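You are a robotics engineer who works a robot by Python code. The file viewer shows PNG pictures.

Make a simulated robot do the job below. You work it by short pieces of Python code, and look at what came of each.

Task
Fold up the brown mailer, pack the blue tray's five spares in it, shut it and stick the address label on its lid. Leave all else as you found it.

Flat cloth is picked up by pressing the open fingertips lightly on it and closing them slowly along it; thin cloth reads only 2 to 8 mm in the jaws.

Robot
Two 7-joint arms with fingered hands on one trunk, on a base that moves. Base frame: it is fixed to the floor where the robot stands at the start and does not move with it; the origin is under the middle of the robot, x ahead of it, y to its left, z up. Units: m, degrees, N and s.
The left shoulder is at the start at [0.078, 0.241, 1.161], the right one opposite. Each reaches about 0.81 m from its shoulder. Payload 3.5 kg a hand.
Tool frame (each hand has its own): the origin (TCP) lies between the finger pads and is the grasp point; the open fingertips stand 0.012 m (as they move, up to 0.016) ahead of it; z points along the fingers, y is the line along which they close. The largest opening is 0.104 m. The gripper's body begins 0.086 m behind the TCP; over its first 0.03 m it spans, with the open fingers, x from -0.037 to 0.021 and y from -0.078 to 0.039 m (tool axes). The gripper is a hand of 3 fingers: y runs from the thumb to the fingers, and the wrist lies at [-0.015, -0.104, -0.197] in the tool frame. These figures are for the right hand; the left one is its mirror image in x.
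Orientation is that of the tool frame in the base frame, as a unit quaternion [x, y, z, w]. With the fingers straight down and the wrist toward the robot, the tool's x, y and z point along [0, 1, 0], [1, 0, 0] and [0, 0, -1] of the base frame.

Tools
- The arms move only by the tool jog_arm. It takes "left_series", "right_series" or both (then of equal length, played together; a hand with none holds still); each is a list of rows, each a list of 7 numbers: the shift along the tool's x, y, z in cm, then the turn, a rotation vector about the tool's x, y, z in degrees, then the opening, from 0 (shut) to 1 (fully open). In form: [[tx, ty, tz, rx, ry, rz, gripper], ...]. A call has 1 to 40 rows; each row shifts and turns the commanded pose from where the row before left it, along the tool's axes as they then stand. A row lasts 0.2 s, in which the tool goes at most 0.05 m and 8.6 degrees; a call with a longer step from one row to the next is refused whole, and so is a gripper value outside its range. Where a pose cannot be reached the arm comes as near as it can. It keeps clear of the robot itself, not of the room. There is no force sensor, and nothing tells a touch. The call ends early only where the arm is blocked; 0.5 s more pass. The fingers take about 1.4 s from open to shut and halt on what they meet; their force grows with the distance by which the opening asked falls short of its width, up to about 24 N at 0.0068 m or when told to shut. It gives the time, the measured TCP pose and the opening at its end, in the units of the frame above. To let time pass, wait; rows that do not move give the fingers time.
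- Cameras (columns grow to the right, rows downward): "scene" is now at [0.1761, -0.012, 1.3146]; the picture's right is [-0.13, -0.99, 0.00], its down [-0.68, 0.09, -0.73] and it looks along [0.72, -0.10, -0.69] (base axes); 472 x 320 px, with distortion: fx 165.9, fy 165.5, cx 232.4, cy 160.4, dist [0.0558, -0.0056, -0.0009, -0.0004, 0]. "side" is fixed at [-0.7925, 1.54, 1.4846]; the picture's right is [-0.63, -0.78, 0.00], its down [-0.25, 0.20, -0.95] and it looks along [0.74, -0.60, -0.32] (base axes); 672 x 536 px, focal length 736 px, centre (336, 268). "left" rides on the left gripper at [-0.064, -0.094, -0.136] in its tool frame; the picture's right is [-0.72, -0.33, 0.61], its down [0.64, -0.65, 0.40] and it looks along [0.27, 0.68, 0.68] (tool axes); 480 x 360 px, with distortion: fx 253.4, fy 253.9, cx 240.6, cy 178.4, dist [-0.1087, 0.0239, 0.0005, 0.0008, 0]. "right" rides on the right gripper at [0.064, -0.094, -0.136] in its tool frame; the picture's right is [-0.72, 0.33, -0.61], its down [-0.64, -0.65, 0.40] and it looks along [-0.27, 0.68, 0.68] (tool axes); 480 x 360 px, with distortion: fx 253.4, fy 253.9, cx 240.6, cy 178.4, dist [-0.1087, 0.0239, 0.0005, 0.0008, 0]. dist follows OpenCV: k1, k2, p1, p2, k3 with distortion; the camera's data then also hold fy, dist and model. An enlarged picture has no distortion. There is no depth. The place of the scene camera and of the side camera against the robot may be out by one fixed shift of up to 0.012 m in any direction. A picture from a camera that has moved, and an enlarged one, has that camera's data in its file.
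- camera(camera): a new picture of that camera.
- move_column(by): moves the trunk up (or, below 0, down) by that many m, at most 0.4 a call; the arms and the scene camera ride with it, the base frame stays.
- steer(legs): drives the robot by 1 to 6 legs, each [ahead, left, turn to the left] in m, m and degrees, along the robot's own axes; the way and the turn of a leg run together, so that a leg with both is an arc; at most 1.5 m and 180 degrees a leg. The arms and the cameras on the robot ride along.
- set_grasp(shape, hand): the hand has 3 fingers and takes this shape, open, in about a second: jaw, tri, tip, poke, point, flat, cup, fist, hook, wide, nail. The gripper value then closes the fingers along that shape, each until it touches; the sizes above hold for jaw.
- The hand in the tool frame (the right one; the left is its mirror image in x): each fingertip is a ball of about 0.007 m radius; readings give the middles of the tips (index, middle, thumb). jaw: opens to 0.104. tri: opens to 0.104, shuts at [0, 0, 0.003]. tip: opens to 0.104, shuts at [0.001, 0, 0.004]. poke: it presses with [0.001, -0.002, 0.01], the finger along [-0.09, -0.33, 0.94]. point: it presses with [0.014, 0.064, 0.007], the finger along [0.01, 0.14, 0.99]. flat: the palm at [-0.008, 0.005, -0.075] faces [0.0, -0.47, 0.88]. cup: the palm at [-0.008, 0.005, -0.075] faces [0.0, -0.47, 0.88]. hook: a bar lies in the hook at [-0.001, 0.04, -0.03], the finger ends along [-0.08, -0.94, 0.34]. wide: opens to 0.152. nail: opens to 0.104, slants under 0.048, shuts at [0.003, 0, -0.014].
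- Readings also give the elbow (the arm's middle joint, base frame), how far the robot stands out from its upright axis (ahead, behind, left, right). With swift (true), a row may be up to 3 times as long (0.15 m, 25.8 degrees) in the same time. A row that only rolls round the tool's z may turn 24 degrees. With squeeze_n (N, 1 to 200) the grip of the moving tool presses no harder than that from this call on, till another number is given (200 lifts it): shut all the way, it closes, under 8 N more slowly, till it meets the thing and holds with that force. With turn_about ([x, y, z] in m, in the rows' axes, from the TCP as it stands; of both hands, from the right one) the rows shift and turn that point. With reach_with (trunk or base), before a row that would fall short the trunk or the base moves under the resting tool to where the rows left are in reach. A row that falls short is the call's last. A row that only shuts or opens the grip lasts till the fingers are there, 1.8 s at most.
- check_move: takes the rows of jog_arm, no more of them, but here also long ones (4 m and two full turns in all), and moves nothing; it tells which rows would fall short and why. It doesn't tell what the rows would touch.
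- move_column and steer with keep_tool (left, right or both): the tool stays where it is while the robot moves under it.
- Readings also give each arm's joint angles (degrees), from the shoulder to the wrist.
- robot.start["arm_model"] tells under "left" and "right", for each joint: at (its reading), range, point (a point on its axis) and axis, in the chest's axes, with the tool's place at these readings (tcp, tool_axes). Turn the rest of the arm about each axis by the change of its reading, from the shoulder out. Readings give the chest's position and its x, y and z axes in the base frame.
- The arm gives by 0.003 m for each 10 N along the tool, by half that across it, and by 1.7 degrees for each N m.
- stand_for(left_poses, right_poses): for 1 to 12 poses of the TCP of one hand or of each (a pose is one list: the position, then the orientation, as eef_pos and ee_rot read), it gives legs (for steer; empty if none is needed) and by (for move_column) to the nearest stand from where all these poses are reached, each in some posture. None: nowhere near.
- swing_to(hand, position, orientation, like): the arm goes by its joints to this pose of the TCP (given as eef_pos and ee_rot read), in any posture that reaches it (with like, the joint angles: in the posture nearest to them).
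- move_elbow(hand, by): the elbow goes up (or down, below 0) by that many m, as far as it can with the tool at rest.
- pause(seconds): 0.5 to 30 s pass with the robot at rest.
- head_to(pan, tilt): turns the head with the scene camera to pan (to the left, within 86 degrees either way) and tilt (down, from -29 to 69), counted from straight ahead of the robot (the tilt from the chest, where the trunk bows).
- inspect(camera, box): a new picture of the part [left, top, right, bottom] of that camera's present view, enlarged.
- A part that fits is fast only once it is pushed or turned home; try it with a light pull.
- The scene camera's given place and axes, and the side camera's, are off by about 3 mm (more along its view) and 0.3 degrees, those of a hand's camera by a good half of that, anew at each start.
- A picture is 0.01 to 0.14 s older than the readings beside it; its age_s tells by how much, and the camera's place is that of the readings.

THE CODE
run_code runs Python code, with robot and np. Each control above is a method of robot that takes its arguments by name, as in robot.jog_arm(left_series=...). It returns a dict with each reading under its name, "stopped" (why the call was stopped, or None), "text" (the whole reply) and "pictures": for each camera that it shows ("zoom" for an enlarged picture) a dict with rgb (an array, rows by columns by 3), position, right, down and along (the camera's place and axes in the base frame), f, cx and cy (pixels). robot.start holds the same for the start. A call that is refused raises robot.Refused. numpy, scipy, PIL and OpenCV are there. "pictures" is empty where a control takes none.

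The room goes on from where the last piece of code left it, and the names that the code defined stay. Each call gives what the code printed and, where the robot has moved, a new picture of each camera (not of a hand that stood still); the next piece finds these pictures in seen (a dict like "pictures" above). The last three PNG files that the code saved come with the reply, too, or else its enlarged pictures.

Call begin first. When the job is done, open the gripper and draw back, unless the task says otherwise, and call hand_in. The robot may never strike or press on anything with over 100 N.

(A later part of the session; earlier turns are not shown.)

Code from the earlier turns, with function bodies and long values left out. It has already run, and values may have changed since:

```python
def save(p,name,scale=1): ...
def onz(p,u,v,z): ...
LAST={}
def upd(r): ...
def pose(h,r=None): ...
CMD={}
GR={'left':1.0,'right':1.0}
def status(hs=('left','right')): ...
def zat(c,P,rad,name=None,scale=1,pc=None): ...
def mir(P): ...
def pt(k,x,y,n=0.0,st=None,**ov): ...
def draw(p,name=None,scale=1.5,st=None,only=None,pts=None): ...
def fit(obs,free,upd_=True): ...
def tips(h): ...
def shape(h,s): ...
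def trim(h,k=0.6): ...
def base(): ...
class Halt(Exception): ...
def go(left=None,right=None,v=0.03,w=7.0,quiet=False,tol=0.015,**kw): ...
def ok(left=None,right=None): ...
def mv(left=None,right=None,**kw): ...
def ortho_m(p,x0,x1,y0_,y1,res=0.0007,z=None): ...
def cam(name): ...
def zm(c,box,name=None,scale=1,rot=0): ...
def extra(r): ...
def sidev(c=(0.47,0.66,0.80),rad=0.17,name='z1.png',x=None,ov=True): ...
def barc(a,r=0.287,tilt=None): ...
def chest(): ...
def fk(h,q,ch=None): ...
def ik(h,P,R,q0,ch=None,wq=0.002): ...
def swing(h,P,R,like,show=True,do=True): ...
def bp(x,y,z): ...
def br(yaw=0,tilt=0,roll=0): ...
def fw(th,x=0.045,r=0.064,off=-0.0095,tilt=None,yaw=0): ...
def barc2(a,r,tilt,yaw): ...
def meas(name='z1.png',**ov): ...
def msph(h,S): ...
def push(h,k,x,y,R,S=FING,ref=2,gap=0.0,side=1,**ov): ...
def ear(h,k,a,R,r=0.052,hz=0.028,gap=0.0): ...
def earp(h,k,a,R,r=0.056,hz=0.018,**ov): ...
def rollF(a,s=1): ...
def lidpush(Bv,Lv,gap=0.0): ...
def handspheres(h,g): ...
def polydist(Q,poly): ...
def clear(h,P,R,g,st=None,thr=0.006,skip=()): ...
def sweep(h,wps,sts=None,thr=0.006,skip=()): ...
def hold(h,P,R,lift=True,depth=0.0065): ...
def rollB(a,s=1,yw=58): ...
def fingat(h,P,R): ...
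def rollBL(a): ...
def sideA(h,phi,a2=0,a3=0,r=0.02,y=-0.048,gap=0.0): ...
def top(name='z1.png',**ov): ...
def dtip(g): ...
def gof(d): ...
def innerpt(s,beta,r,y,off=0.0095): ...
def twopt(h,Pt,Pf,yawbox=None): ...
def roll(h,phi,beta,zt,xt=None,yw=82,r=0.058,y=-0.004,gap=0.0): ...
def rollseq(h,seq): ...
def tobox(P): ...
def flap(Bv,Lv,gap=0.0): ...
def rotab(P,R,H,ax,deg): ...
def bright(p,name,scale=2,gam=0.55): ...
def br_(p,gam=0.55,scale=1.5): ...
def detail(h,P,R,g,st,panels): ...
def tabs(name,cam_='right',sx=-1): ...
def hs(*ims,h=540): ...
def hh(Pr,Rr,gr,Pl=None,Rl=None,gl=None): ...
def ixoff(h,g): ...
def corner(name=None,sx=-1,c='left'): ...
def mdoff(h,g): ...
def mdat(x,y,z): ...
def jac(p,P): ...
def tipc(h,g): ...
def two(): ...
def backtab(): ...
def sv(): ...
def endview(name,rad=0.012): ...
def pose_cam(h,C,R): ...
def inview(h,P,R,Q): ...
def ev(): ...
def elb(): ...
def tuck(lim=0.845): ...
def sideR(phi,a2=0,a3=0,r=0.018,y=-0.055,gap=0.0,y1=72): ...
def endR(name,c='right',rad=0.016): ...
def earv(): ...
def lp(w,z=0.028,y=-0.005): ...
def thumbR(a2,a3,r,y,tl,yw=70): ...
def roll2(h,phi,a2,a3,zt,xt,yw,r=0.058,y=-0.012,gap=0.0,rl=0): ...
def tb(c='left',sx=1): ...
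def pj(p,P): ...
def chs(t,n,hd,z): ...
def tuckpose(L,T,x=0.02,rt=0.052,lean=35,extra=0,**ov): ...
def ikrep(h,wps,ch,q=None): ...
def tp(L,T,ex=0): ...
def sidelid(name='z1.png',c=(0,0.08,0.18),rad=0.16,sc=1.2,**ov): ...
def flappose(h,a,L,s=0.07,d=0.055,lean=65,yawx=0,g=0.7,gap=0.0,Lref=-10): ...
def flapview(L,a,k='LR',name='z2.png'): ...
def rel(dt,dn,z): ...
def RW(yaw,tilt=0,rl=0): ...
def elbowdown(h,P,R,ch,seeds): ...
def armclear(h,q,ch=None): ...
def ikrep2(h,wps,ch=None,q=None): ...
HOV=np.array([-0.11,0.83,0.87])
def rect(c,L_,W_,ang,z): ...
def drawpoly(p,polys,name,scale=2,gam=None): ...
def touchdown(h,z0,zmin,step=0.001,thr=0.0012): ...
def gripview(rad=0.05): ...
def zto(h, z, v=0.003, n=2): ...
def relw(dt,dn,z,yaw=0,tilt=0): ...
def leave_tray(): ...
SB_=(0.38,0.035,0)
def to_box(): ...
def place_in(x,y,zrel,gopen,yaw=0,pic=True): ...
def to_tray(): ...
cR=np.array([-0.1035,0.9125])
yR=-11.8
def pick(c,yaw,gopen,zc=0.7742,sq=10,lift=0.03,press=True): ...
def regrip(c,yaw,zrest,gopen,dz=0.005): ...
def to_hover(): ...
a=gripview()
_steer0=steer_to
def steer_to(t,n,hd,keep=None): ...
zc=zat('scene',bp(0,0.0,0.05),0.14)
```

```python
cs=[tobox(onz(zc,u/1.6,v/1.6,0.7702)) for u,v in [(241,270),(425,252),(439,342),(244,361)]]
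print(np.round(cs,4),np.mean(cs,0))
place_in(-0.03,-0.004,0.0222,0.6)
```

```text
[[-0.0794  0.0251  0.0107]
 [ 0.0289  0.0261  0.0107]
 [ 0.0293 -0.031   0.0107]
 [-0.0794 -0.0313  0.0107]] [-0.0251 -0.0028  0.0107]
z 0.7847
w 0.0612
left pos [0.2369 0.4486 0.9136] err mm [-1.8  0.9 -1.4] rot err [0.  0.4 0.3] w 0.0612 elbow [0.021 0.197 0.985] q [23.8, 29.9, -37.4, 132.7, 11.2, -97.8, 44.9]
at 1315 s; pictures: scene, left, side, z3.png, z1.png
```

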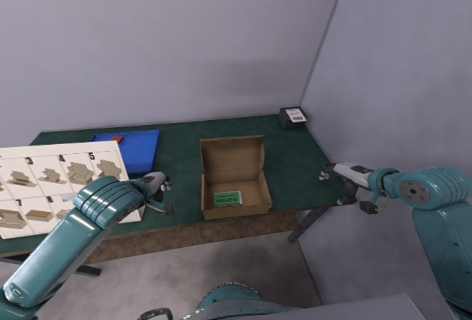

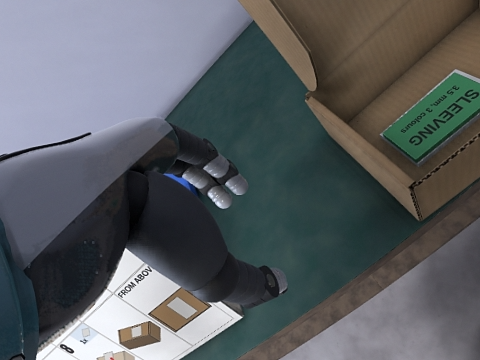

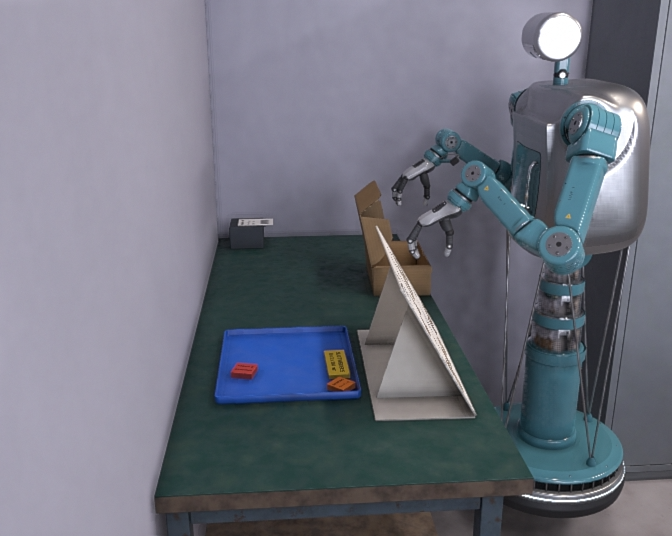

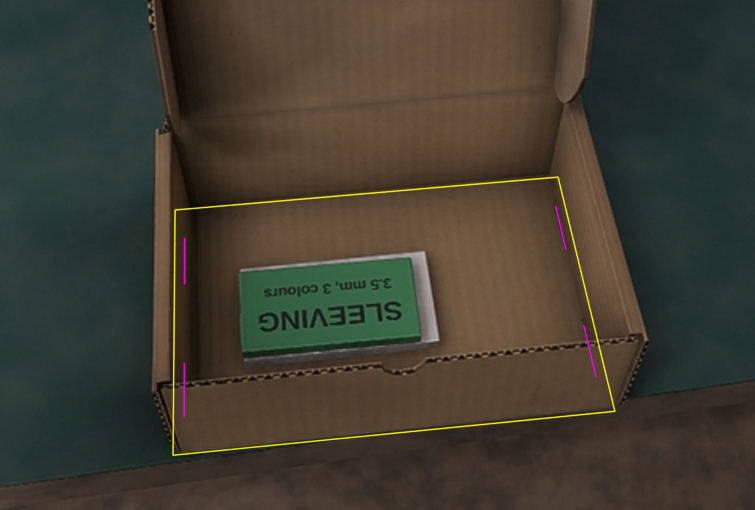

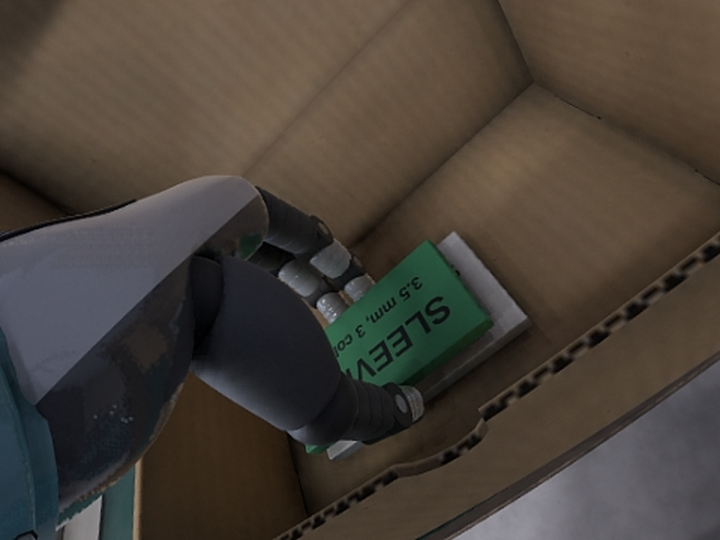

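```python
to_tray()
upd(robot.move_elbow(hand='left',by=-0.06)); status(('left',))
cO=np.array([-0.1805,0.7121]); cY=np.array([-0.0785,0.7143])
Rd=RW(-90,0,0); 
for sgn in (1,-1):
    Rt=RW(-90,0,35*sgn); print(sgn,np.round(Rt[:,2],2))
w=[(np.array([-0.15,0.80,0.86]),RW(-80),0.15)]
assert ok(left=w); go(left=w,v=0.02)
pl=cam('left'); drawpoly(pl,[rect(cO,0.042,0.04,46.5,0.7745),rect(cY,0.1215,0.045,1,0.772),rect(cR,0.0477,0.045,yR,0.7765)],'z1.png');
```

```text
base [-0.0934  0.0281  0.4   ] None []
base [-0.3519  0.0414  0.5   ] None []
base [-1.0533  0.0442  0.6   ] None []
base [-1.1104  0.3966  0.7   ] None []
base [  -1.1128    0.4009 -130.8   ] None []
base [  -1.1153    0.4401 -131.8   ] None []
left pos [-0.4389  0.7095  0.8674] err mm [ 1.1 -0.5 -2.6] rot err [-0.3  0.2 -0.2] w 0.0704 elbow [-0.799  0.752  1.013] q [-7.4, 40.1, 34.0, 97.8, 14.0, -81.1, 49.8]
base [  -1.1139    0.558  -131.8   ] None []
base [  -0.7878    0.5589 -132.4   ] None []
left pos [-0.1046  0.8251  0.868 ] err mm [ 0.1 -0.   0.3] rot err [-0.1 -0.1  0. ] w 0.0704 elbow [-0.462  0.872  1.012] q [-7.4, 40.1, 34.0, 97.8, 14.0, -81.1, 49.9]
left pos [-0.1044  0.8254  0.8682] err mm [0.3 0.3 0.5] rot err [-0.2  0.1 -0.2] w 0.0704 elbow [-0.467  0.788  0.968] q [7.2, 25.0, 44.8, 97.8, -0.2, -83.6, 28.8]
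1 [-0.    0.57 -0.82]
-1 [ 0.   -0.57 -0.82]
left pos [-0.1504  0.8005  0.8599] err mm [-0.4  0.5 -0.1] rot err [-0.2 -0.2 -0.3] w 0.0152 elbow [-0.519  0.813  0.96 ] q [-4.4, 21.2, 47.4, 109.0, 14.9, -79.7, 14.7]
at 1349 s; pictures: scene, right, left, side, z1.png
```

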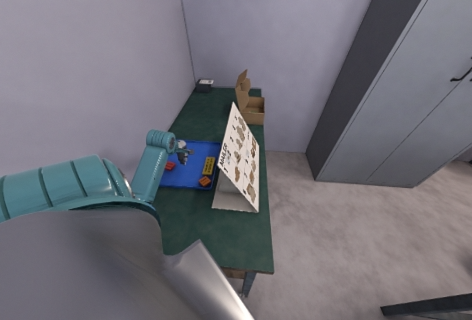

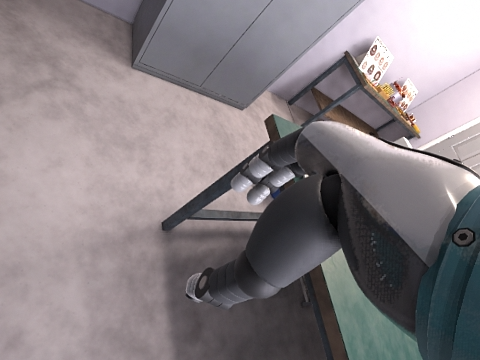

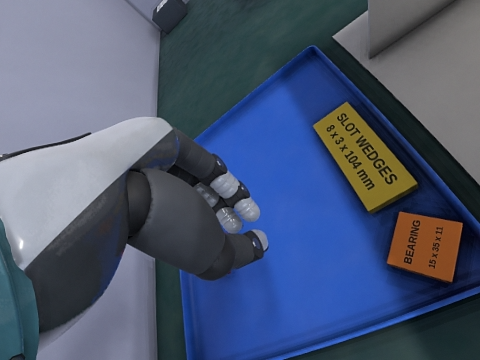

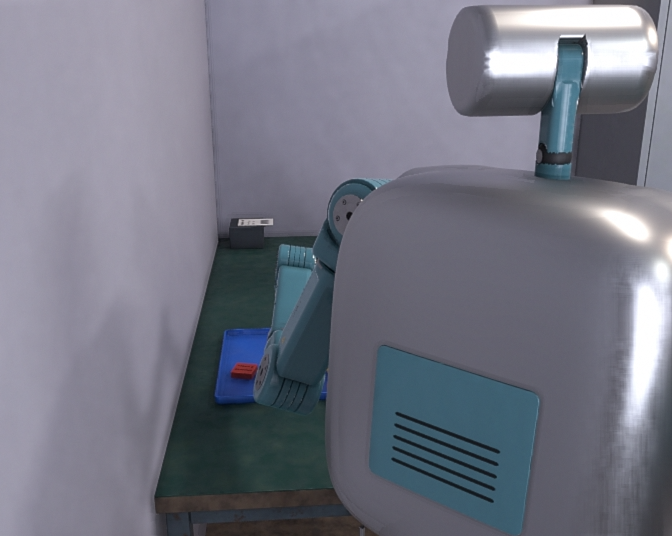

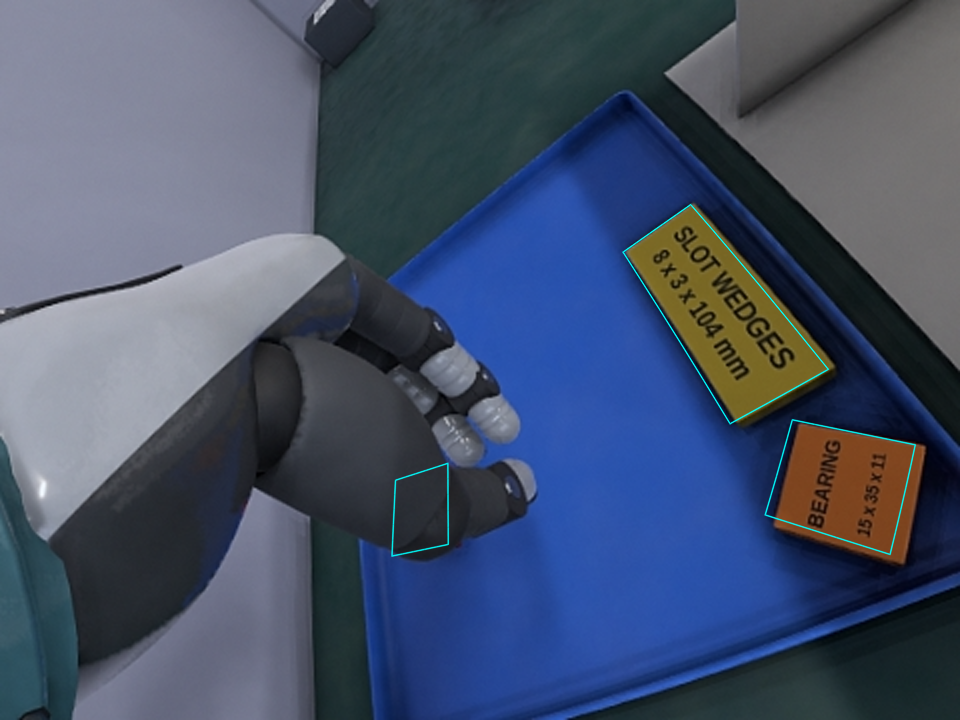

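```python
def dragpose(c,z,g_=0.15,yaw=-90,rl=-38):
    R=RW(yaw,0,rl); return np.array([c[0],c[1],z])-R@mdoff('left',g_),R,g_
def drag(c0,c1,ztop,yaw=-90):
    w=[dragpose(c0,ztop+0.05,yaw=yaw),dragpose(c0,ztop+0.014,yaw=yaw)+(0.012,)]
    print(sweep('left',w,thr=0.05,skip=('table',))); ikrep2('left',w+[dragpose(c1,ztop+0.005,yaw=yaw)]); assert ok(left=w+[dragpose(c1,ztop+0.005,yaw=yaw)])
    go(left=w,v=0.02,w=6,quiet=True); trim('left')
    print(np.round(tips('left'),4))
    P,R=CMD['left']
    for dz in (0.005,0.007,0.009,0.011):
        go(left=[(P-np.array([0,0,dz]),R,0.15)],v=0.002,quiet=True)
        e=pose('left')[0][2]-CMD['left'][0][2]; print(dz,round(e*1000,1))
        if e>0.0022: break
    P,R=CMD['left']
    d=np.array([c1[0]-c0[0],c1[1]-c0[1],0])
    return P,R,d
P,R,d=drag(cY+np.array([0,-0.004]),np.array([-0.075,0.822]),0.772)
a=cam('left')['rgb']
go(left=[(P+d*0.25,R,0.15)],v=0.005)
save(np.hstack([a,cam('left')['rgb']]),'z1.png',1.5)
```

```text
sweep left {'table': (19.0, 'md0', 15)}
{'table': (19.0, 'md0', 15)}
   [ 12  20  56  79  48 -70  -7] 0.0015 elb [-0.466  0.761  0.962] wr [-0.197  0.837  0.978] sign,wall (np.float64(0.148), np.float64(0.138))
   [ 13  20  56  72  50 -65 -13] 0.0003 elb [-0.464  0.758  0.962] wr [-0.197  0.837  0.942] sign,wall (np.float64(0.149), np.float64(0.138))
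   [ 12  34  65  48  60 -67 -30] 0.0016 elb [-0.43   0.816  1.001] wr [-0.193  0.949  0.933] sign,wall (np.float64(0.181), np.float64(0.026))
[[-0.0787  0.697   0.7945]
 [-0.0774  0.7107  0.7842]
 [-0.1075  0.7022  0.7914]]
0.005 2.9
left pos [-0.0919  0.7337  0.7914] err mm [-0.3  1.5  2. ] rot err [ 0.1 -0.4  0.1] w 0.0144 elbow [-0.461  0.786  0.969] q [8.9, 24.0, 54.9, 67.5, 56.7, -62.6, -14.4]
at 1355 s; pictures: scene, left, side, z1.png
```

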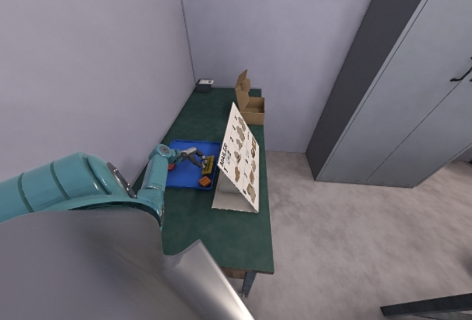

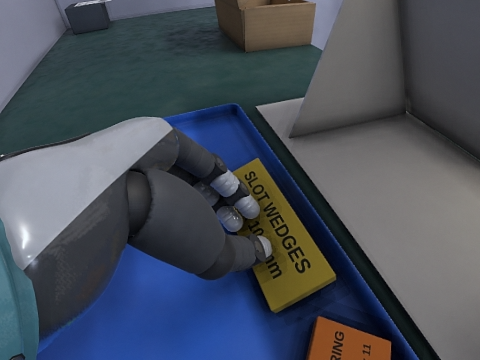

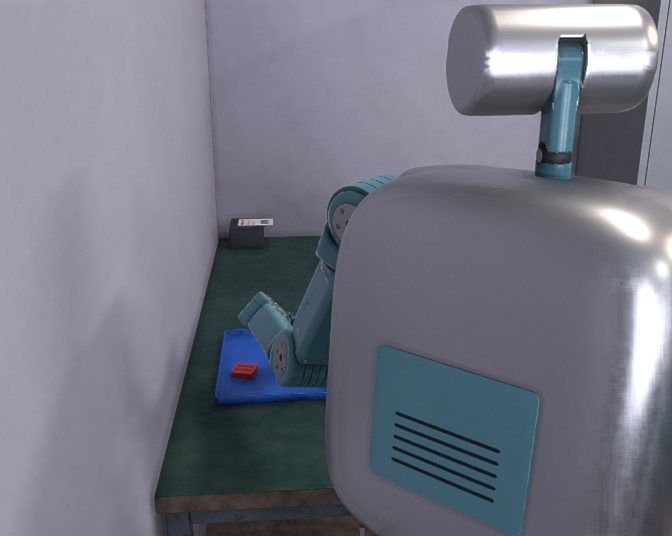

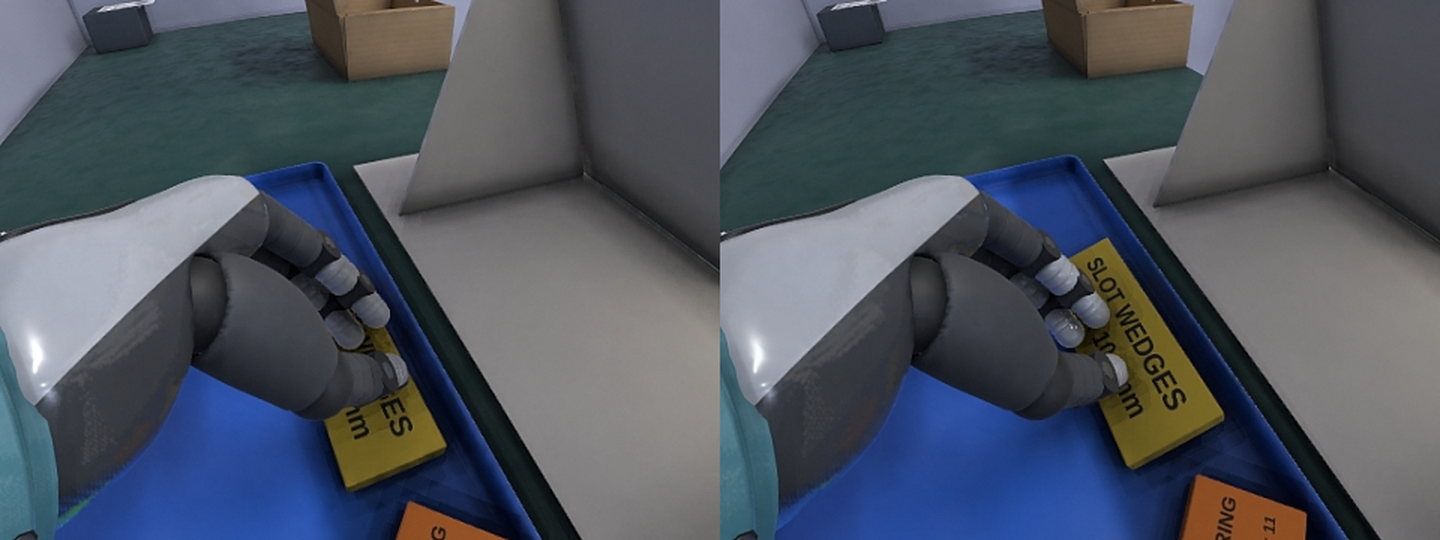

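```python
P,R=CMD['left']
go(left=[(P+np.array([0,0,0.02]),R,0.15)],v=0.006,quiet=True)
w=[(np.array([-0.11,0.76,0.85]),RW(-90,0,-20),0.15)]
assert ok(left=w); go(left=w,v=0.02,quiet=True)
shape('left','poke'); status(('left',))
P,R=pose('left'); print([np.round(R.T@(t-P),4) for t in tips('left')],GR)
pl=cam('left')
zr=zat('left',np.array([-0.12,0.71,0.772]),0.085)
TR=[np.array([[-0.23,0.679,0.7785],[0.09,0.6815,0.7785]]),np.array([[-0.23,0.683,0.7635],[0.09,0.6855,0.7635]]),np.array([[-0.224,0.679,0.7785],[-0.228,0.96,0.7785]])]
drawpoly(zr,[rect(cO,0.042,0.04,46.5,0.7745),rect(cY+np.array([0,0.007]),0.1215,0.045,1,0.772)]+TR,'z1.png',2,0.6);
save(pl,'z2.png',2)
```

```text
left pos [-0.1086  0.7591  0.851 ] err mm [ 1.4 -0.9  1. ] rot err [-0.1 -0.3 -0.1] w 0.0 elbow [-0.489  0.813  0.97 ] q [1.2, 25.2, 50.8, 92.0, 39.9, -71.1, 2.4]
[array([-0.0018,  0.0069,  0.0047]), array([ 0.0087, -0.003 , -0.0443]), array([-0.011 ,  0.0007, -0.0387])] {'left': 1.0, 'right': 0.7}
at 1359 s; pictures: scene, left, side, z1.png, z2.png
```

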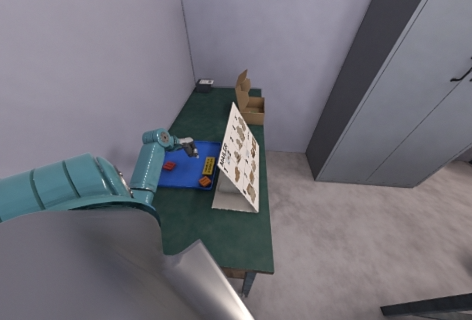

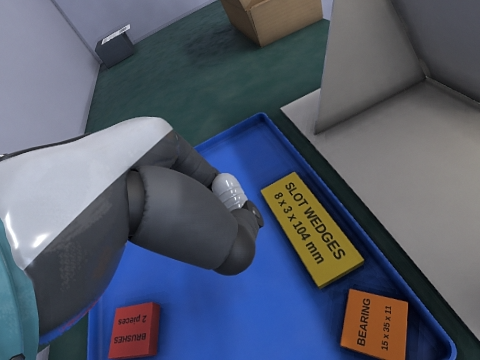

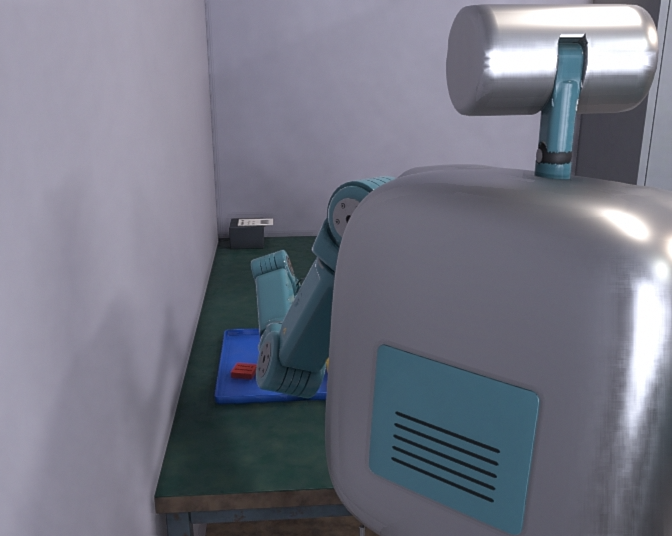

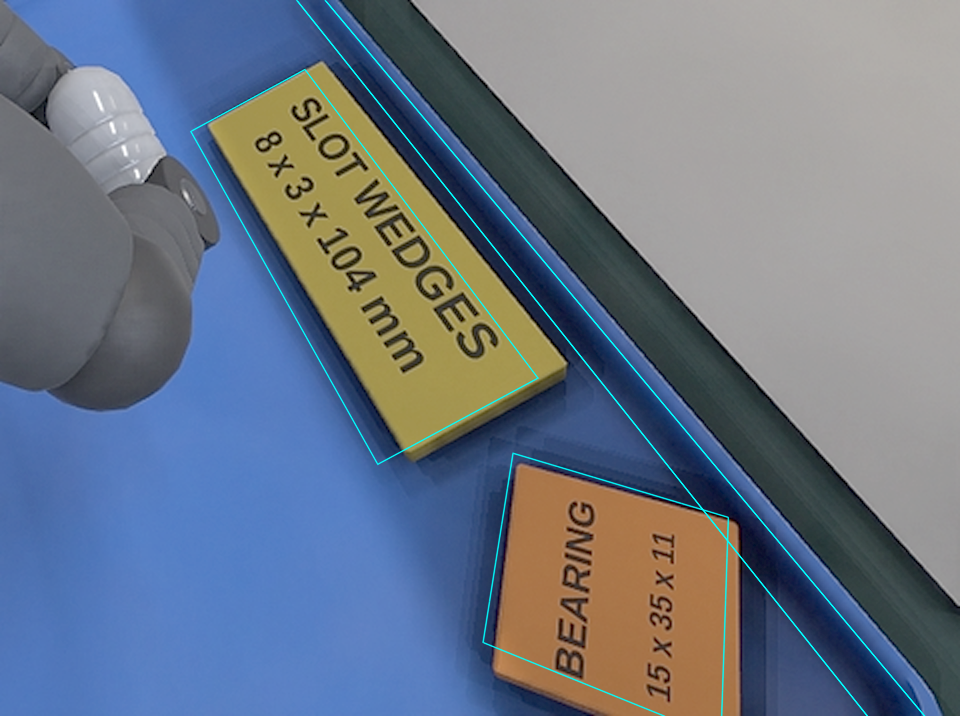

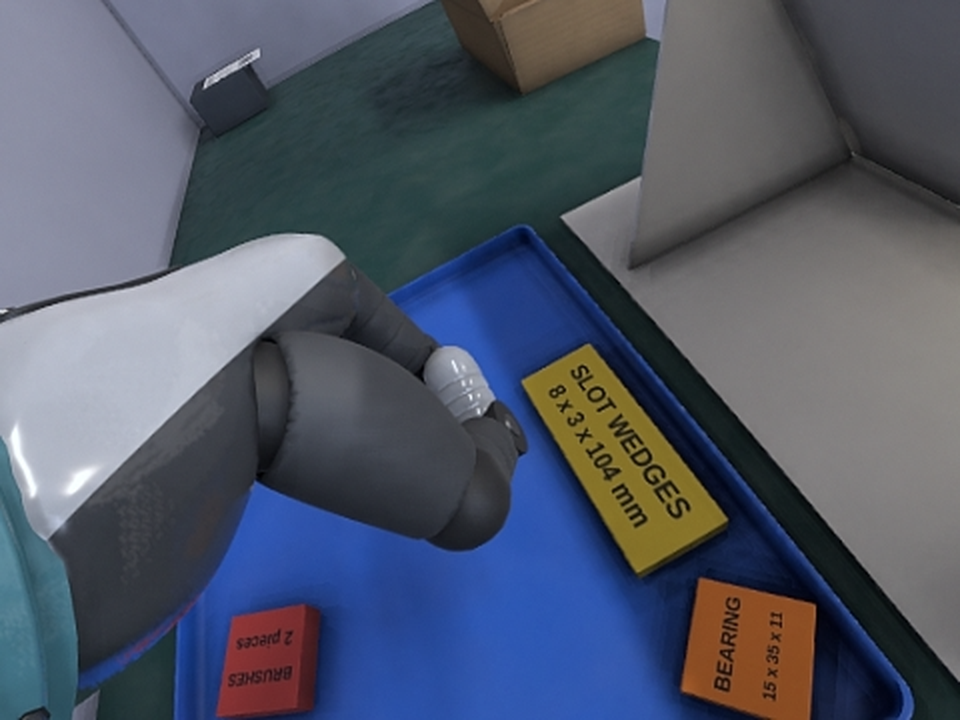

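```python
PO=np.array([-0.0018,0.0069,0.0047])
def pk(c,z,yaw=-90,rl=-20):
    R=RW(yaw,0,rl); return np.array([c[0],c[1],z])-R@PO,R,1.0
c0=np.array([-0.0785,0.689])
w=[pk(c0,0.82),pk(c0,0.787)+(0.01,)]
ikrep2('left',w); assert ok(left=w)
go(left=w,v=0.02,quiet=True); trim('left'); print(np.round(tips('left')[0],4))
P,R=CMD['left']; e0=pose('left')[0]-P
for dz in (0.004,0.007,0.009,0.011,0.013):
    go(left=[(P-np.array([0,0,dz]),R,1.0)],v=0.002,quiet=True)
    e=pose('left')[0]-CMD['left'][0]-e0; print(dz,np.round(e*1000,1),np.round(tips('left')[0],4))
    if e[2]>0.003: break
zr=zat('scene',np.array([-0.10,0.71,0.772]),0.07)
drawpoly(zr,[],'z1.png',2,0.6); save(cam('left'),'z2.png',2)
```

```text
[  9  22  42  87  31 -66   6] 0.0003 elb [-0.467  0.771  0.964] wr [-0.19   0.774  1.004] sign,wall (np.float64(0.122), np.float64(0.201))
   [  9  21  42  81  32 -60   3] 0.0002 elb [-0.469  0.767  0.962] wr [-0.19   0.774  0.971] sign,wall (np.float64(0.128), np.float64(0.201))
[-0.088   0.6854  0.79  ]
0.004 [ 0.9  1.6 -0.2] [-0.0871  0.687   0.7857]
0.007 [2.5 2.9 1.5] [-0.0855  0.6883  0.7844]
0.009 [1.4 1.6 0.9] [-0.0866  0.688   0.7813]
0.011 [0.9 1.7 3. ] [-0.0861  0.6884  0.7817]
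at 1364 s; pictures: scene, left, side, z1.png, z2.png
```

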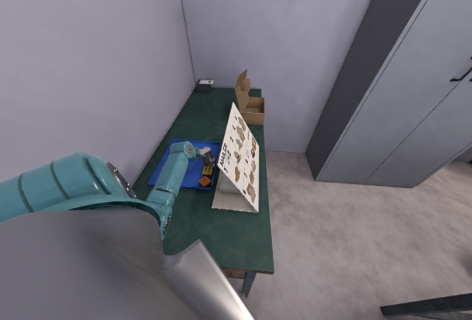

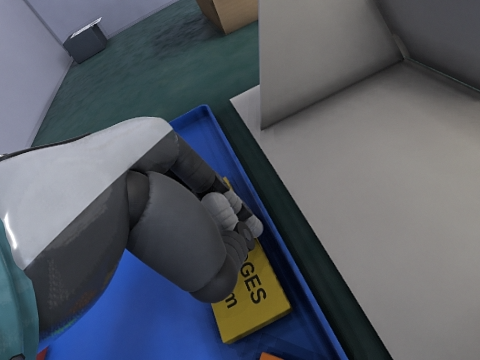

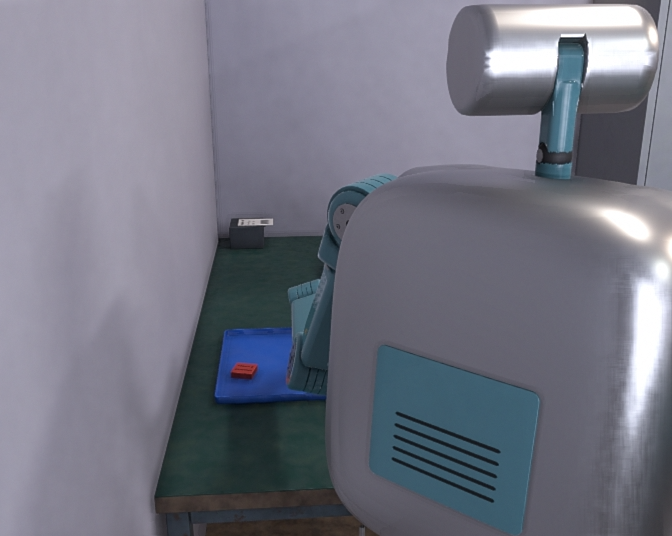

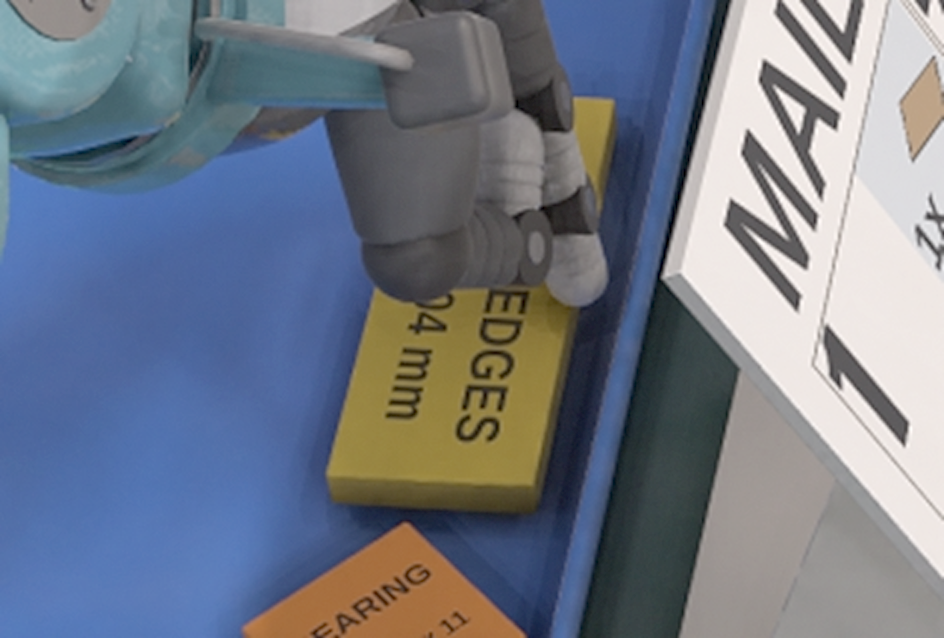

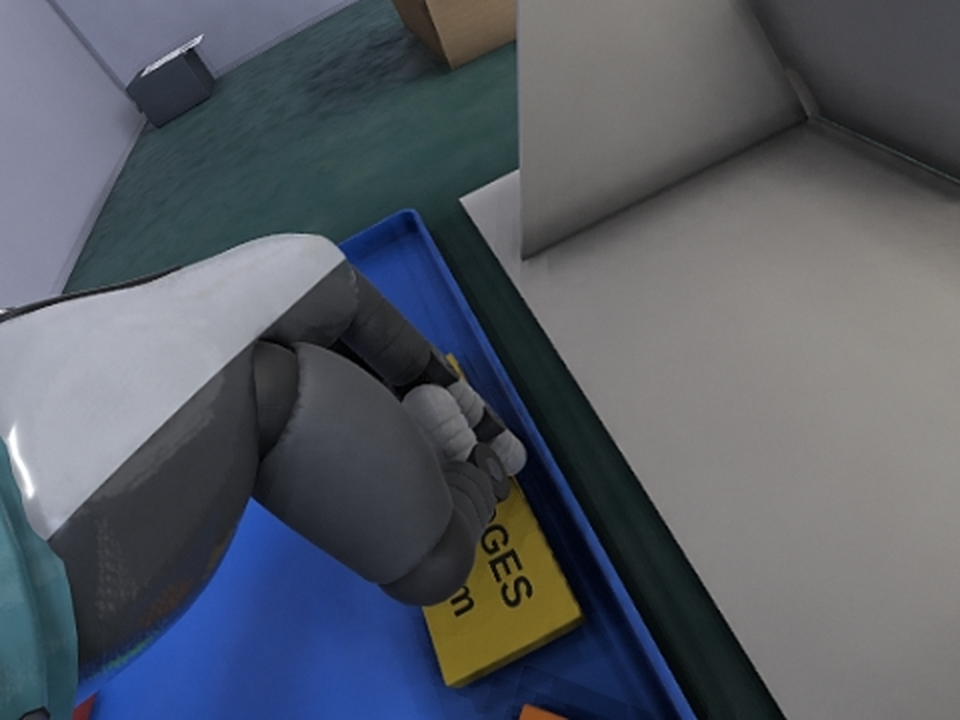

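```python
P,R=CMD['left']
go(left=[(P+np.array([0,0,0.004]),R,1.0),(P+np.array([0.005,-0.0035,0.004]),R,1.0)],v=0.003,quiet=True)
P1=P+np.array([0.005,-0.0035,0]); 
for dz in (0.0,0.002,0.004):
    go(left=[(P1-np.array([0,0,dz]),R,1.0)],v=0.002,quiet=True)
    e=pose('left')[0]-CMD['left'][0]; print(dz,np.round(e*1000,1),np.round(tips('left')[0],4))
    if e[2]>0.0035: break
zr=zat('scene',np.array([-0.10,0.72,0.772]),0.07); a=drawpoly(zr,[],None,1.5,0.6)
P,R=CMD['left']
go(left=[(P+np.array([0,0.006,-0.001]),R,1.0),(P+np.array([0,0.018,-0.001]),R,1.0)],v=0.003); print(np.round(tips('left')[0],4))
zr=zat('scene',np.array([-0.10,0.72,0.772]),0.07); save(np.hstack([a,drawpoly(zr,[],None,1.5,0.6)]),'z1.png')
```

```text
0.0 [0.1 1.5 1.1] [-0.0803  0.6864  0.7795]
0.002 [-0.4 -0.   1.5] [-0.0807  0.6849  0.7779]
0.004 [ 1.   0.8 -0. ] [-0.0794  0.6857  0.7744]
left pos [-0.0813  0.7059  0.7762] err mm [0.  0.7 0.9] rot err [ 0.1 -0.1  0. ] w 0.0 elbow [-0.465  0.772  0.963] q [9.5, 22.3, 42.2, 76.1, 34.4, -57.2, -0.8]
[-0.0804  0.7036  0.7743]
at 1368 s; pictures: scene, left, side, z1.png
```

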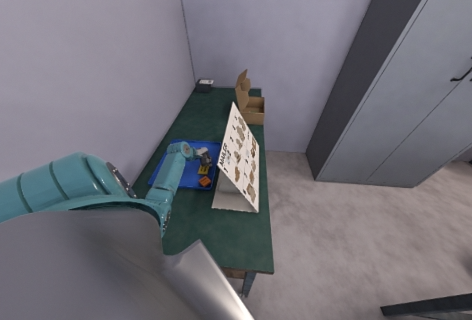

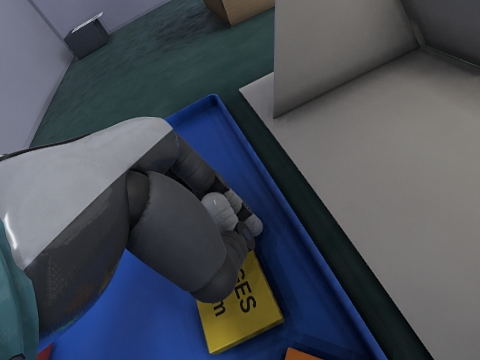

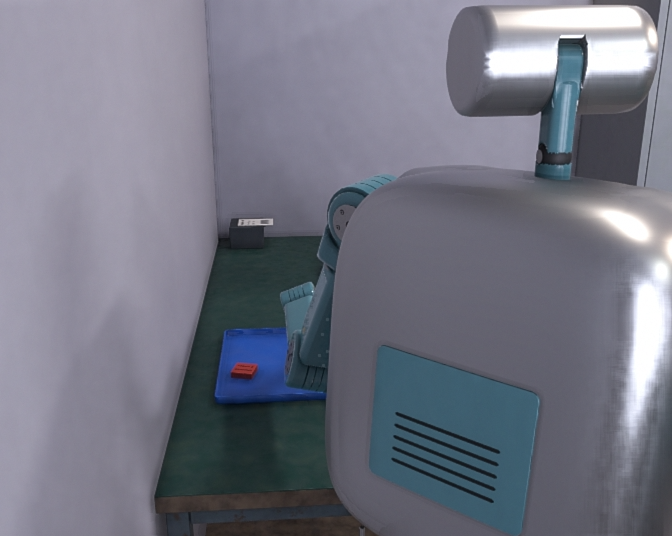

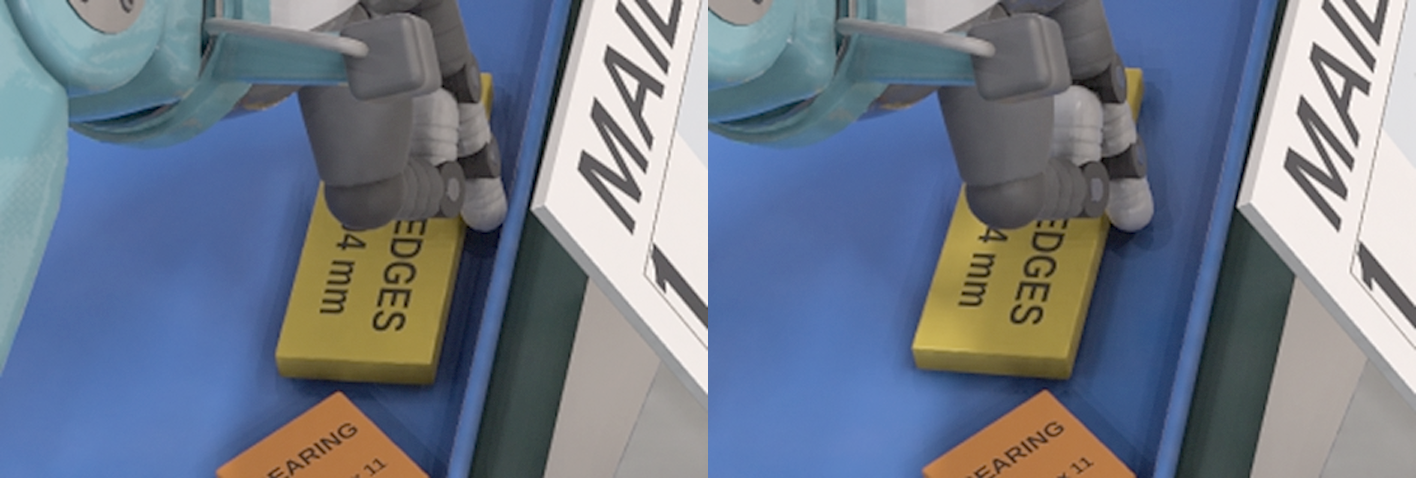

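```python
P,R=CMD['left']
go(left=[(P+np.array([0,0.045,0]),R,1.0)],v=0.006); print(np.round(tips('left')[0],4))
zr=zat('scene',np.array([-0.10,0.78,0.772]),0.1); drawpoly(zr,[rect(cY+np.array([-0.005,0.066]),0.1215,0.045,1,0.772)],'z1.png',1.5,0.6);
drawpoly(cam('left'),[rect(cY+np.array([0,0.066]),0.1215,0.045,1,0.772)],'z2.png',2);
```

```text
left pos [-0.0806  0.7521  0.7752] err mm [ 0.7  1.9 -0.1] rot err [ 0.1 -0.1  0. ] w 0.0 elbow [-0.463  0.793  0.974] q [7.1, 26.2, 45.6, 72.2, 40.9, -57.1, -6.2]
[-0.0797  0.7498  0.7733]
at 1370 s; pictures: scene, left, side, z1.png, z2.png
```

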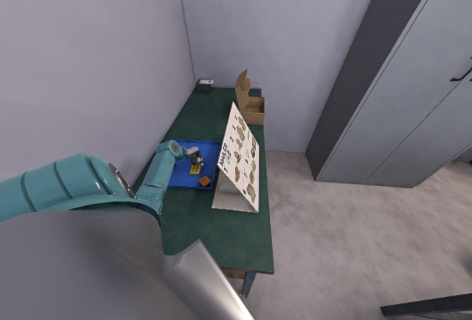

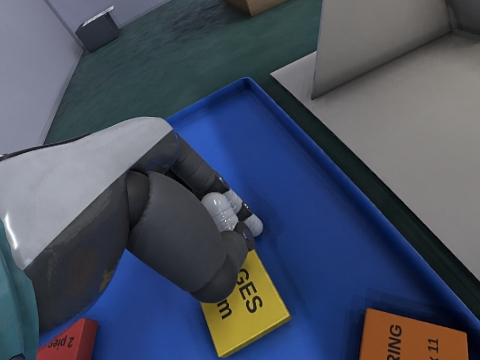

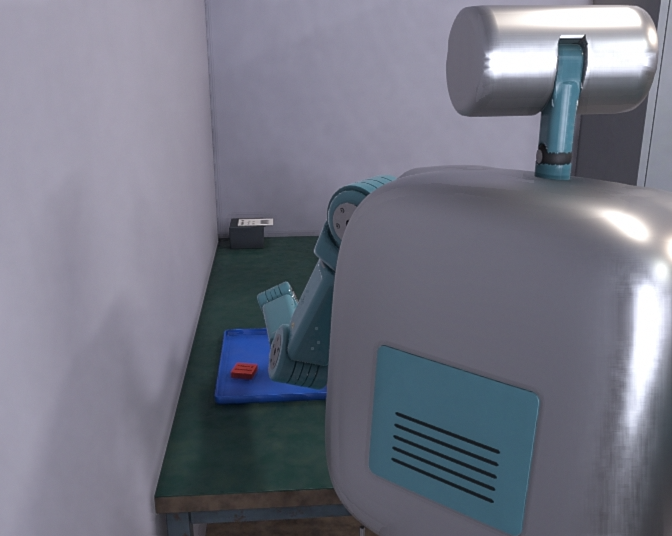

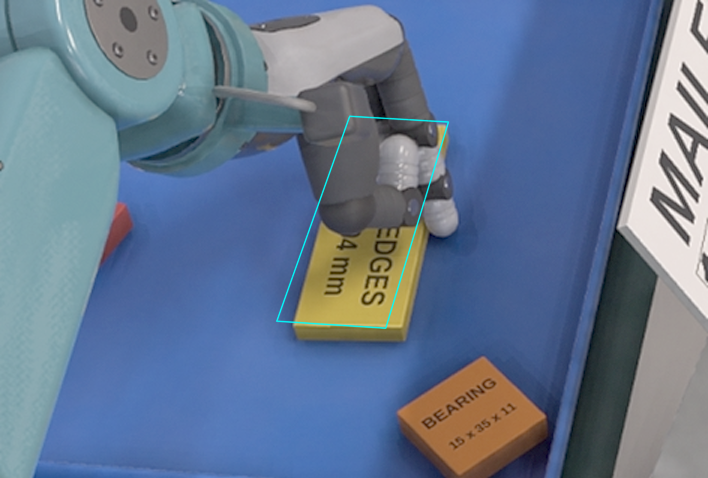

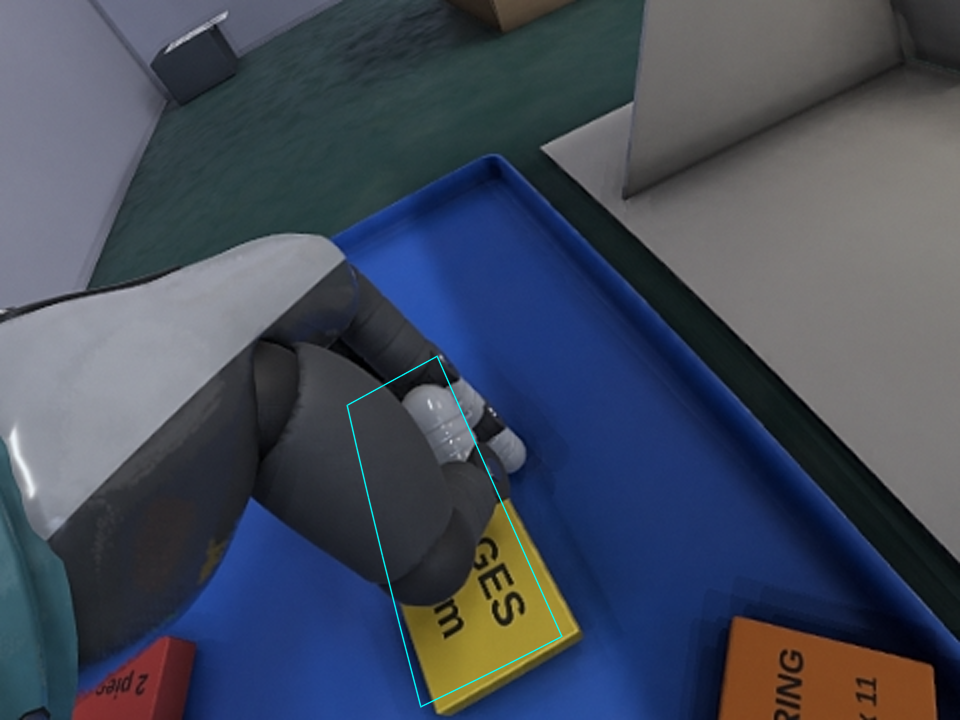

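```python
P,R=CMD['left']
go(left=[(P+np.array([0,-0.004,0.001]),R,1.0),(P+np.array([-0.012,-0.004,0.001]),R,1.0),(P+np.array([-0.012,0.042,0.0005]),R,1.0)],v=0.006)
P,R=CMD['left']
go(left=[(P+np.array([0,-0.006,0.003]),R,1.0),(P+np.array([0,-0.008,0.04]),R,1.0),(np.array([-0.16,0.82,0.87]),RW(-80,0,-5),1.0)],v=0.012)
pl=cam('left'); drawpoly(pl,[rect((-0.08,0.822),0.1215,0.045,-10,0.772),rect(cO,0.042,0.04,46.5,0.7745)],'z2.png',2);
```

```text
left pos [-0.0933  0.7955  0.7762] err mm [-0.   3.3  0.4] rot err [ 0.1 -0.1  0. ] w 0.0 elbow [-0.47   0.816  0.977] q [2.7, 28.3, 49.8, 70.9, 46.8, -57.8, -11.1]
left pos [-0.1601  0.8203  0.8709] err mm [-0.1  0.3  0.9] rot err [-0.3  0.  -0. ] w 0.0 elbow [-0.529  0.835  0.968] q [-9.5, 22.8, 52.9, 109.6, 24.8, -78.3, 14.9]
at 1376 s; pictures: scene, left, side, z2.png
```

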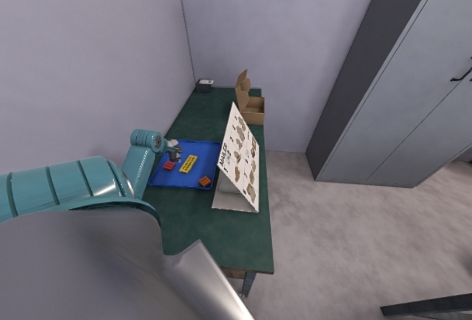

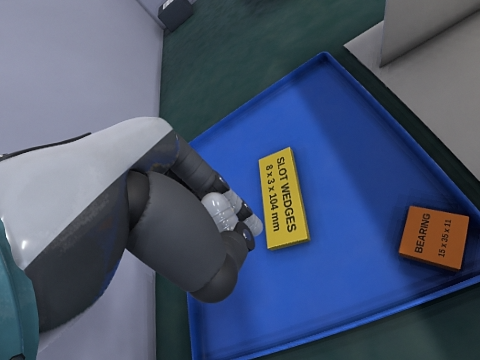

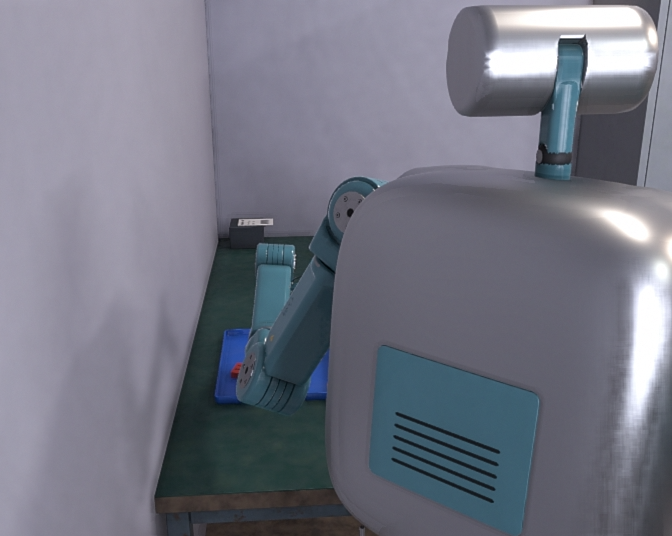

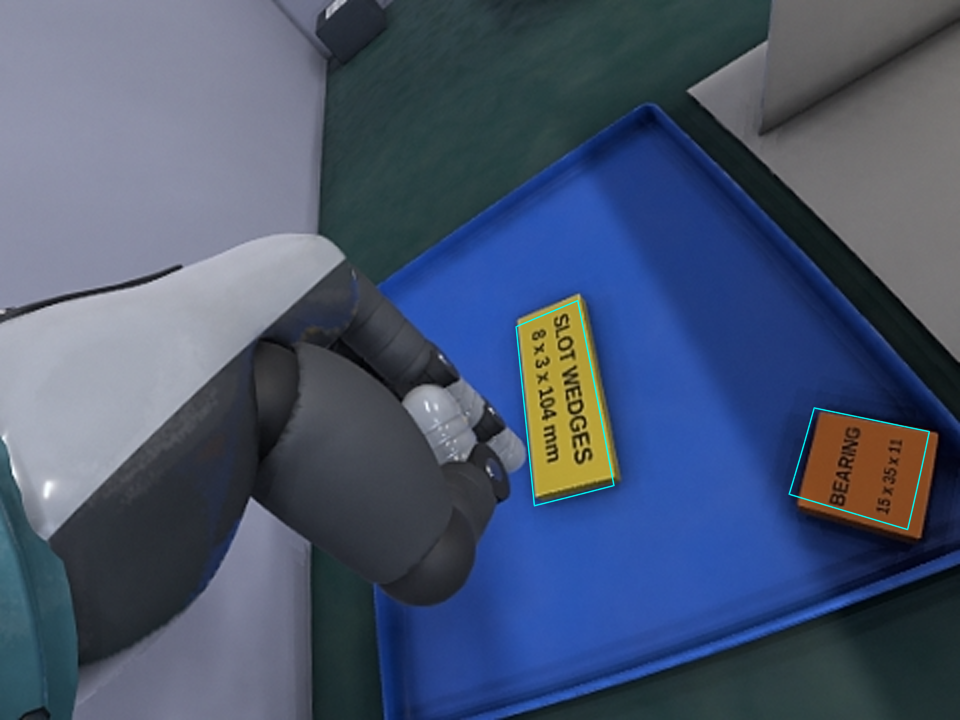

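```python
P,R=pose('left'); PO=R.T@(tips('left')[0]-P); print(PO)
c0=np.array([-0.2065,0.6905])
w=[pk(c0+np.array([0.01,0.03]),0.84),pk(c0,0.815),pk(c0,0.787)+(0.01,)]
ikrep2('left',w); assert ok(left=w)
go(left=w,v=0.02,quiet=True); trim('left'); print(np.round(tips('left')[0],4))
zr=zat('scene',np.array([-0.19,0.71,0.772]),0.06); a=drawpoly(zr,[],None,1.5,0.6)
P,R=CMD['left']; e0=pose('left')[0]-P
for dz in (0.005,0.008,0.011,0.013):
    go(left=[(P-np.array([0,0,dz]),R,1.0)],v=0.002,quiet=True)
    e=pose('left')[0]-CMD['left'][0]-e0; print(dz,np.round(e*1000,1),np.round(tips('left')[0],4))
    if e[2]>0.003: break
zr=zat('scene',np.array([-0.19,0.71,0.772]),0.06); save(np.hstack([a,drawpoly(zr,[],None,1.5,0.6)]),'z1.png')
```

```text
[-0.0015  0.0009  0.0026]
   [-11  12  49 114  37 -72  10] 0.0004 elb [-0.572  0.808  0.951] wr [-0.302  0.804  1.022] sign,wall (np.float64(0.151), np.float64(0.167))
   [-10   8  45 113  32 -68  10] 0.0002 elb [-0.586  0.786  0.943] wr [-0.312  0.774  0.997] sign,wall (np.float64(0.124), np.float64(0.189))
   [-10   7  44 109  32 -63   8] 0.0002 elb [-0.59   0.782  0.942] wr [-0.312  0.774  0.969] sign,wall (np.float64(0.13), np.float64(0.193))
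[-0.2057  0.6905  0.7883]
0.005 [-0.2  1.2 -0.9] [-0.2059  0.6917  0.7824]
0.008 [ 1.2 -0.3 -0.3] [-0.2045  0.6902  0.78  ]
0.011 [ 0.5  0.6 -1.8] [-0.2052  0.6911  0.7755]
0.013 [ 0.   1.7 -0.4] [-0.2056  0.6922  0.7749]
at 1382 s; pictures: scene, left, side, z1.png
```

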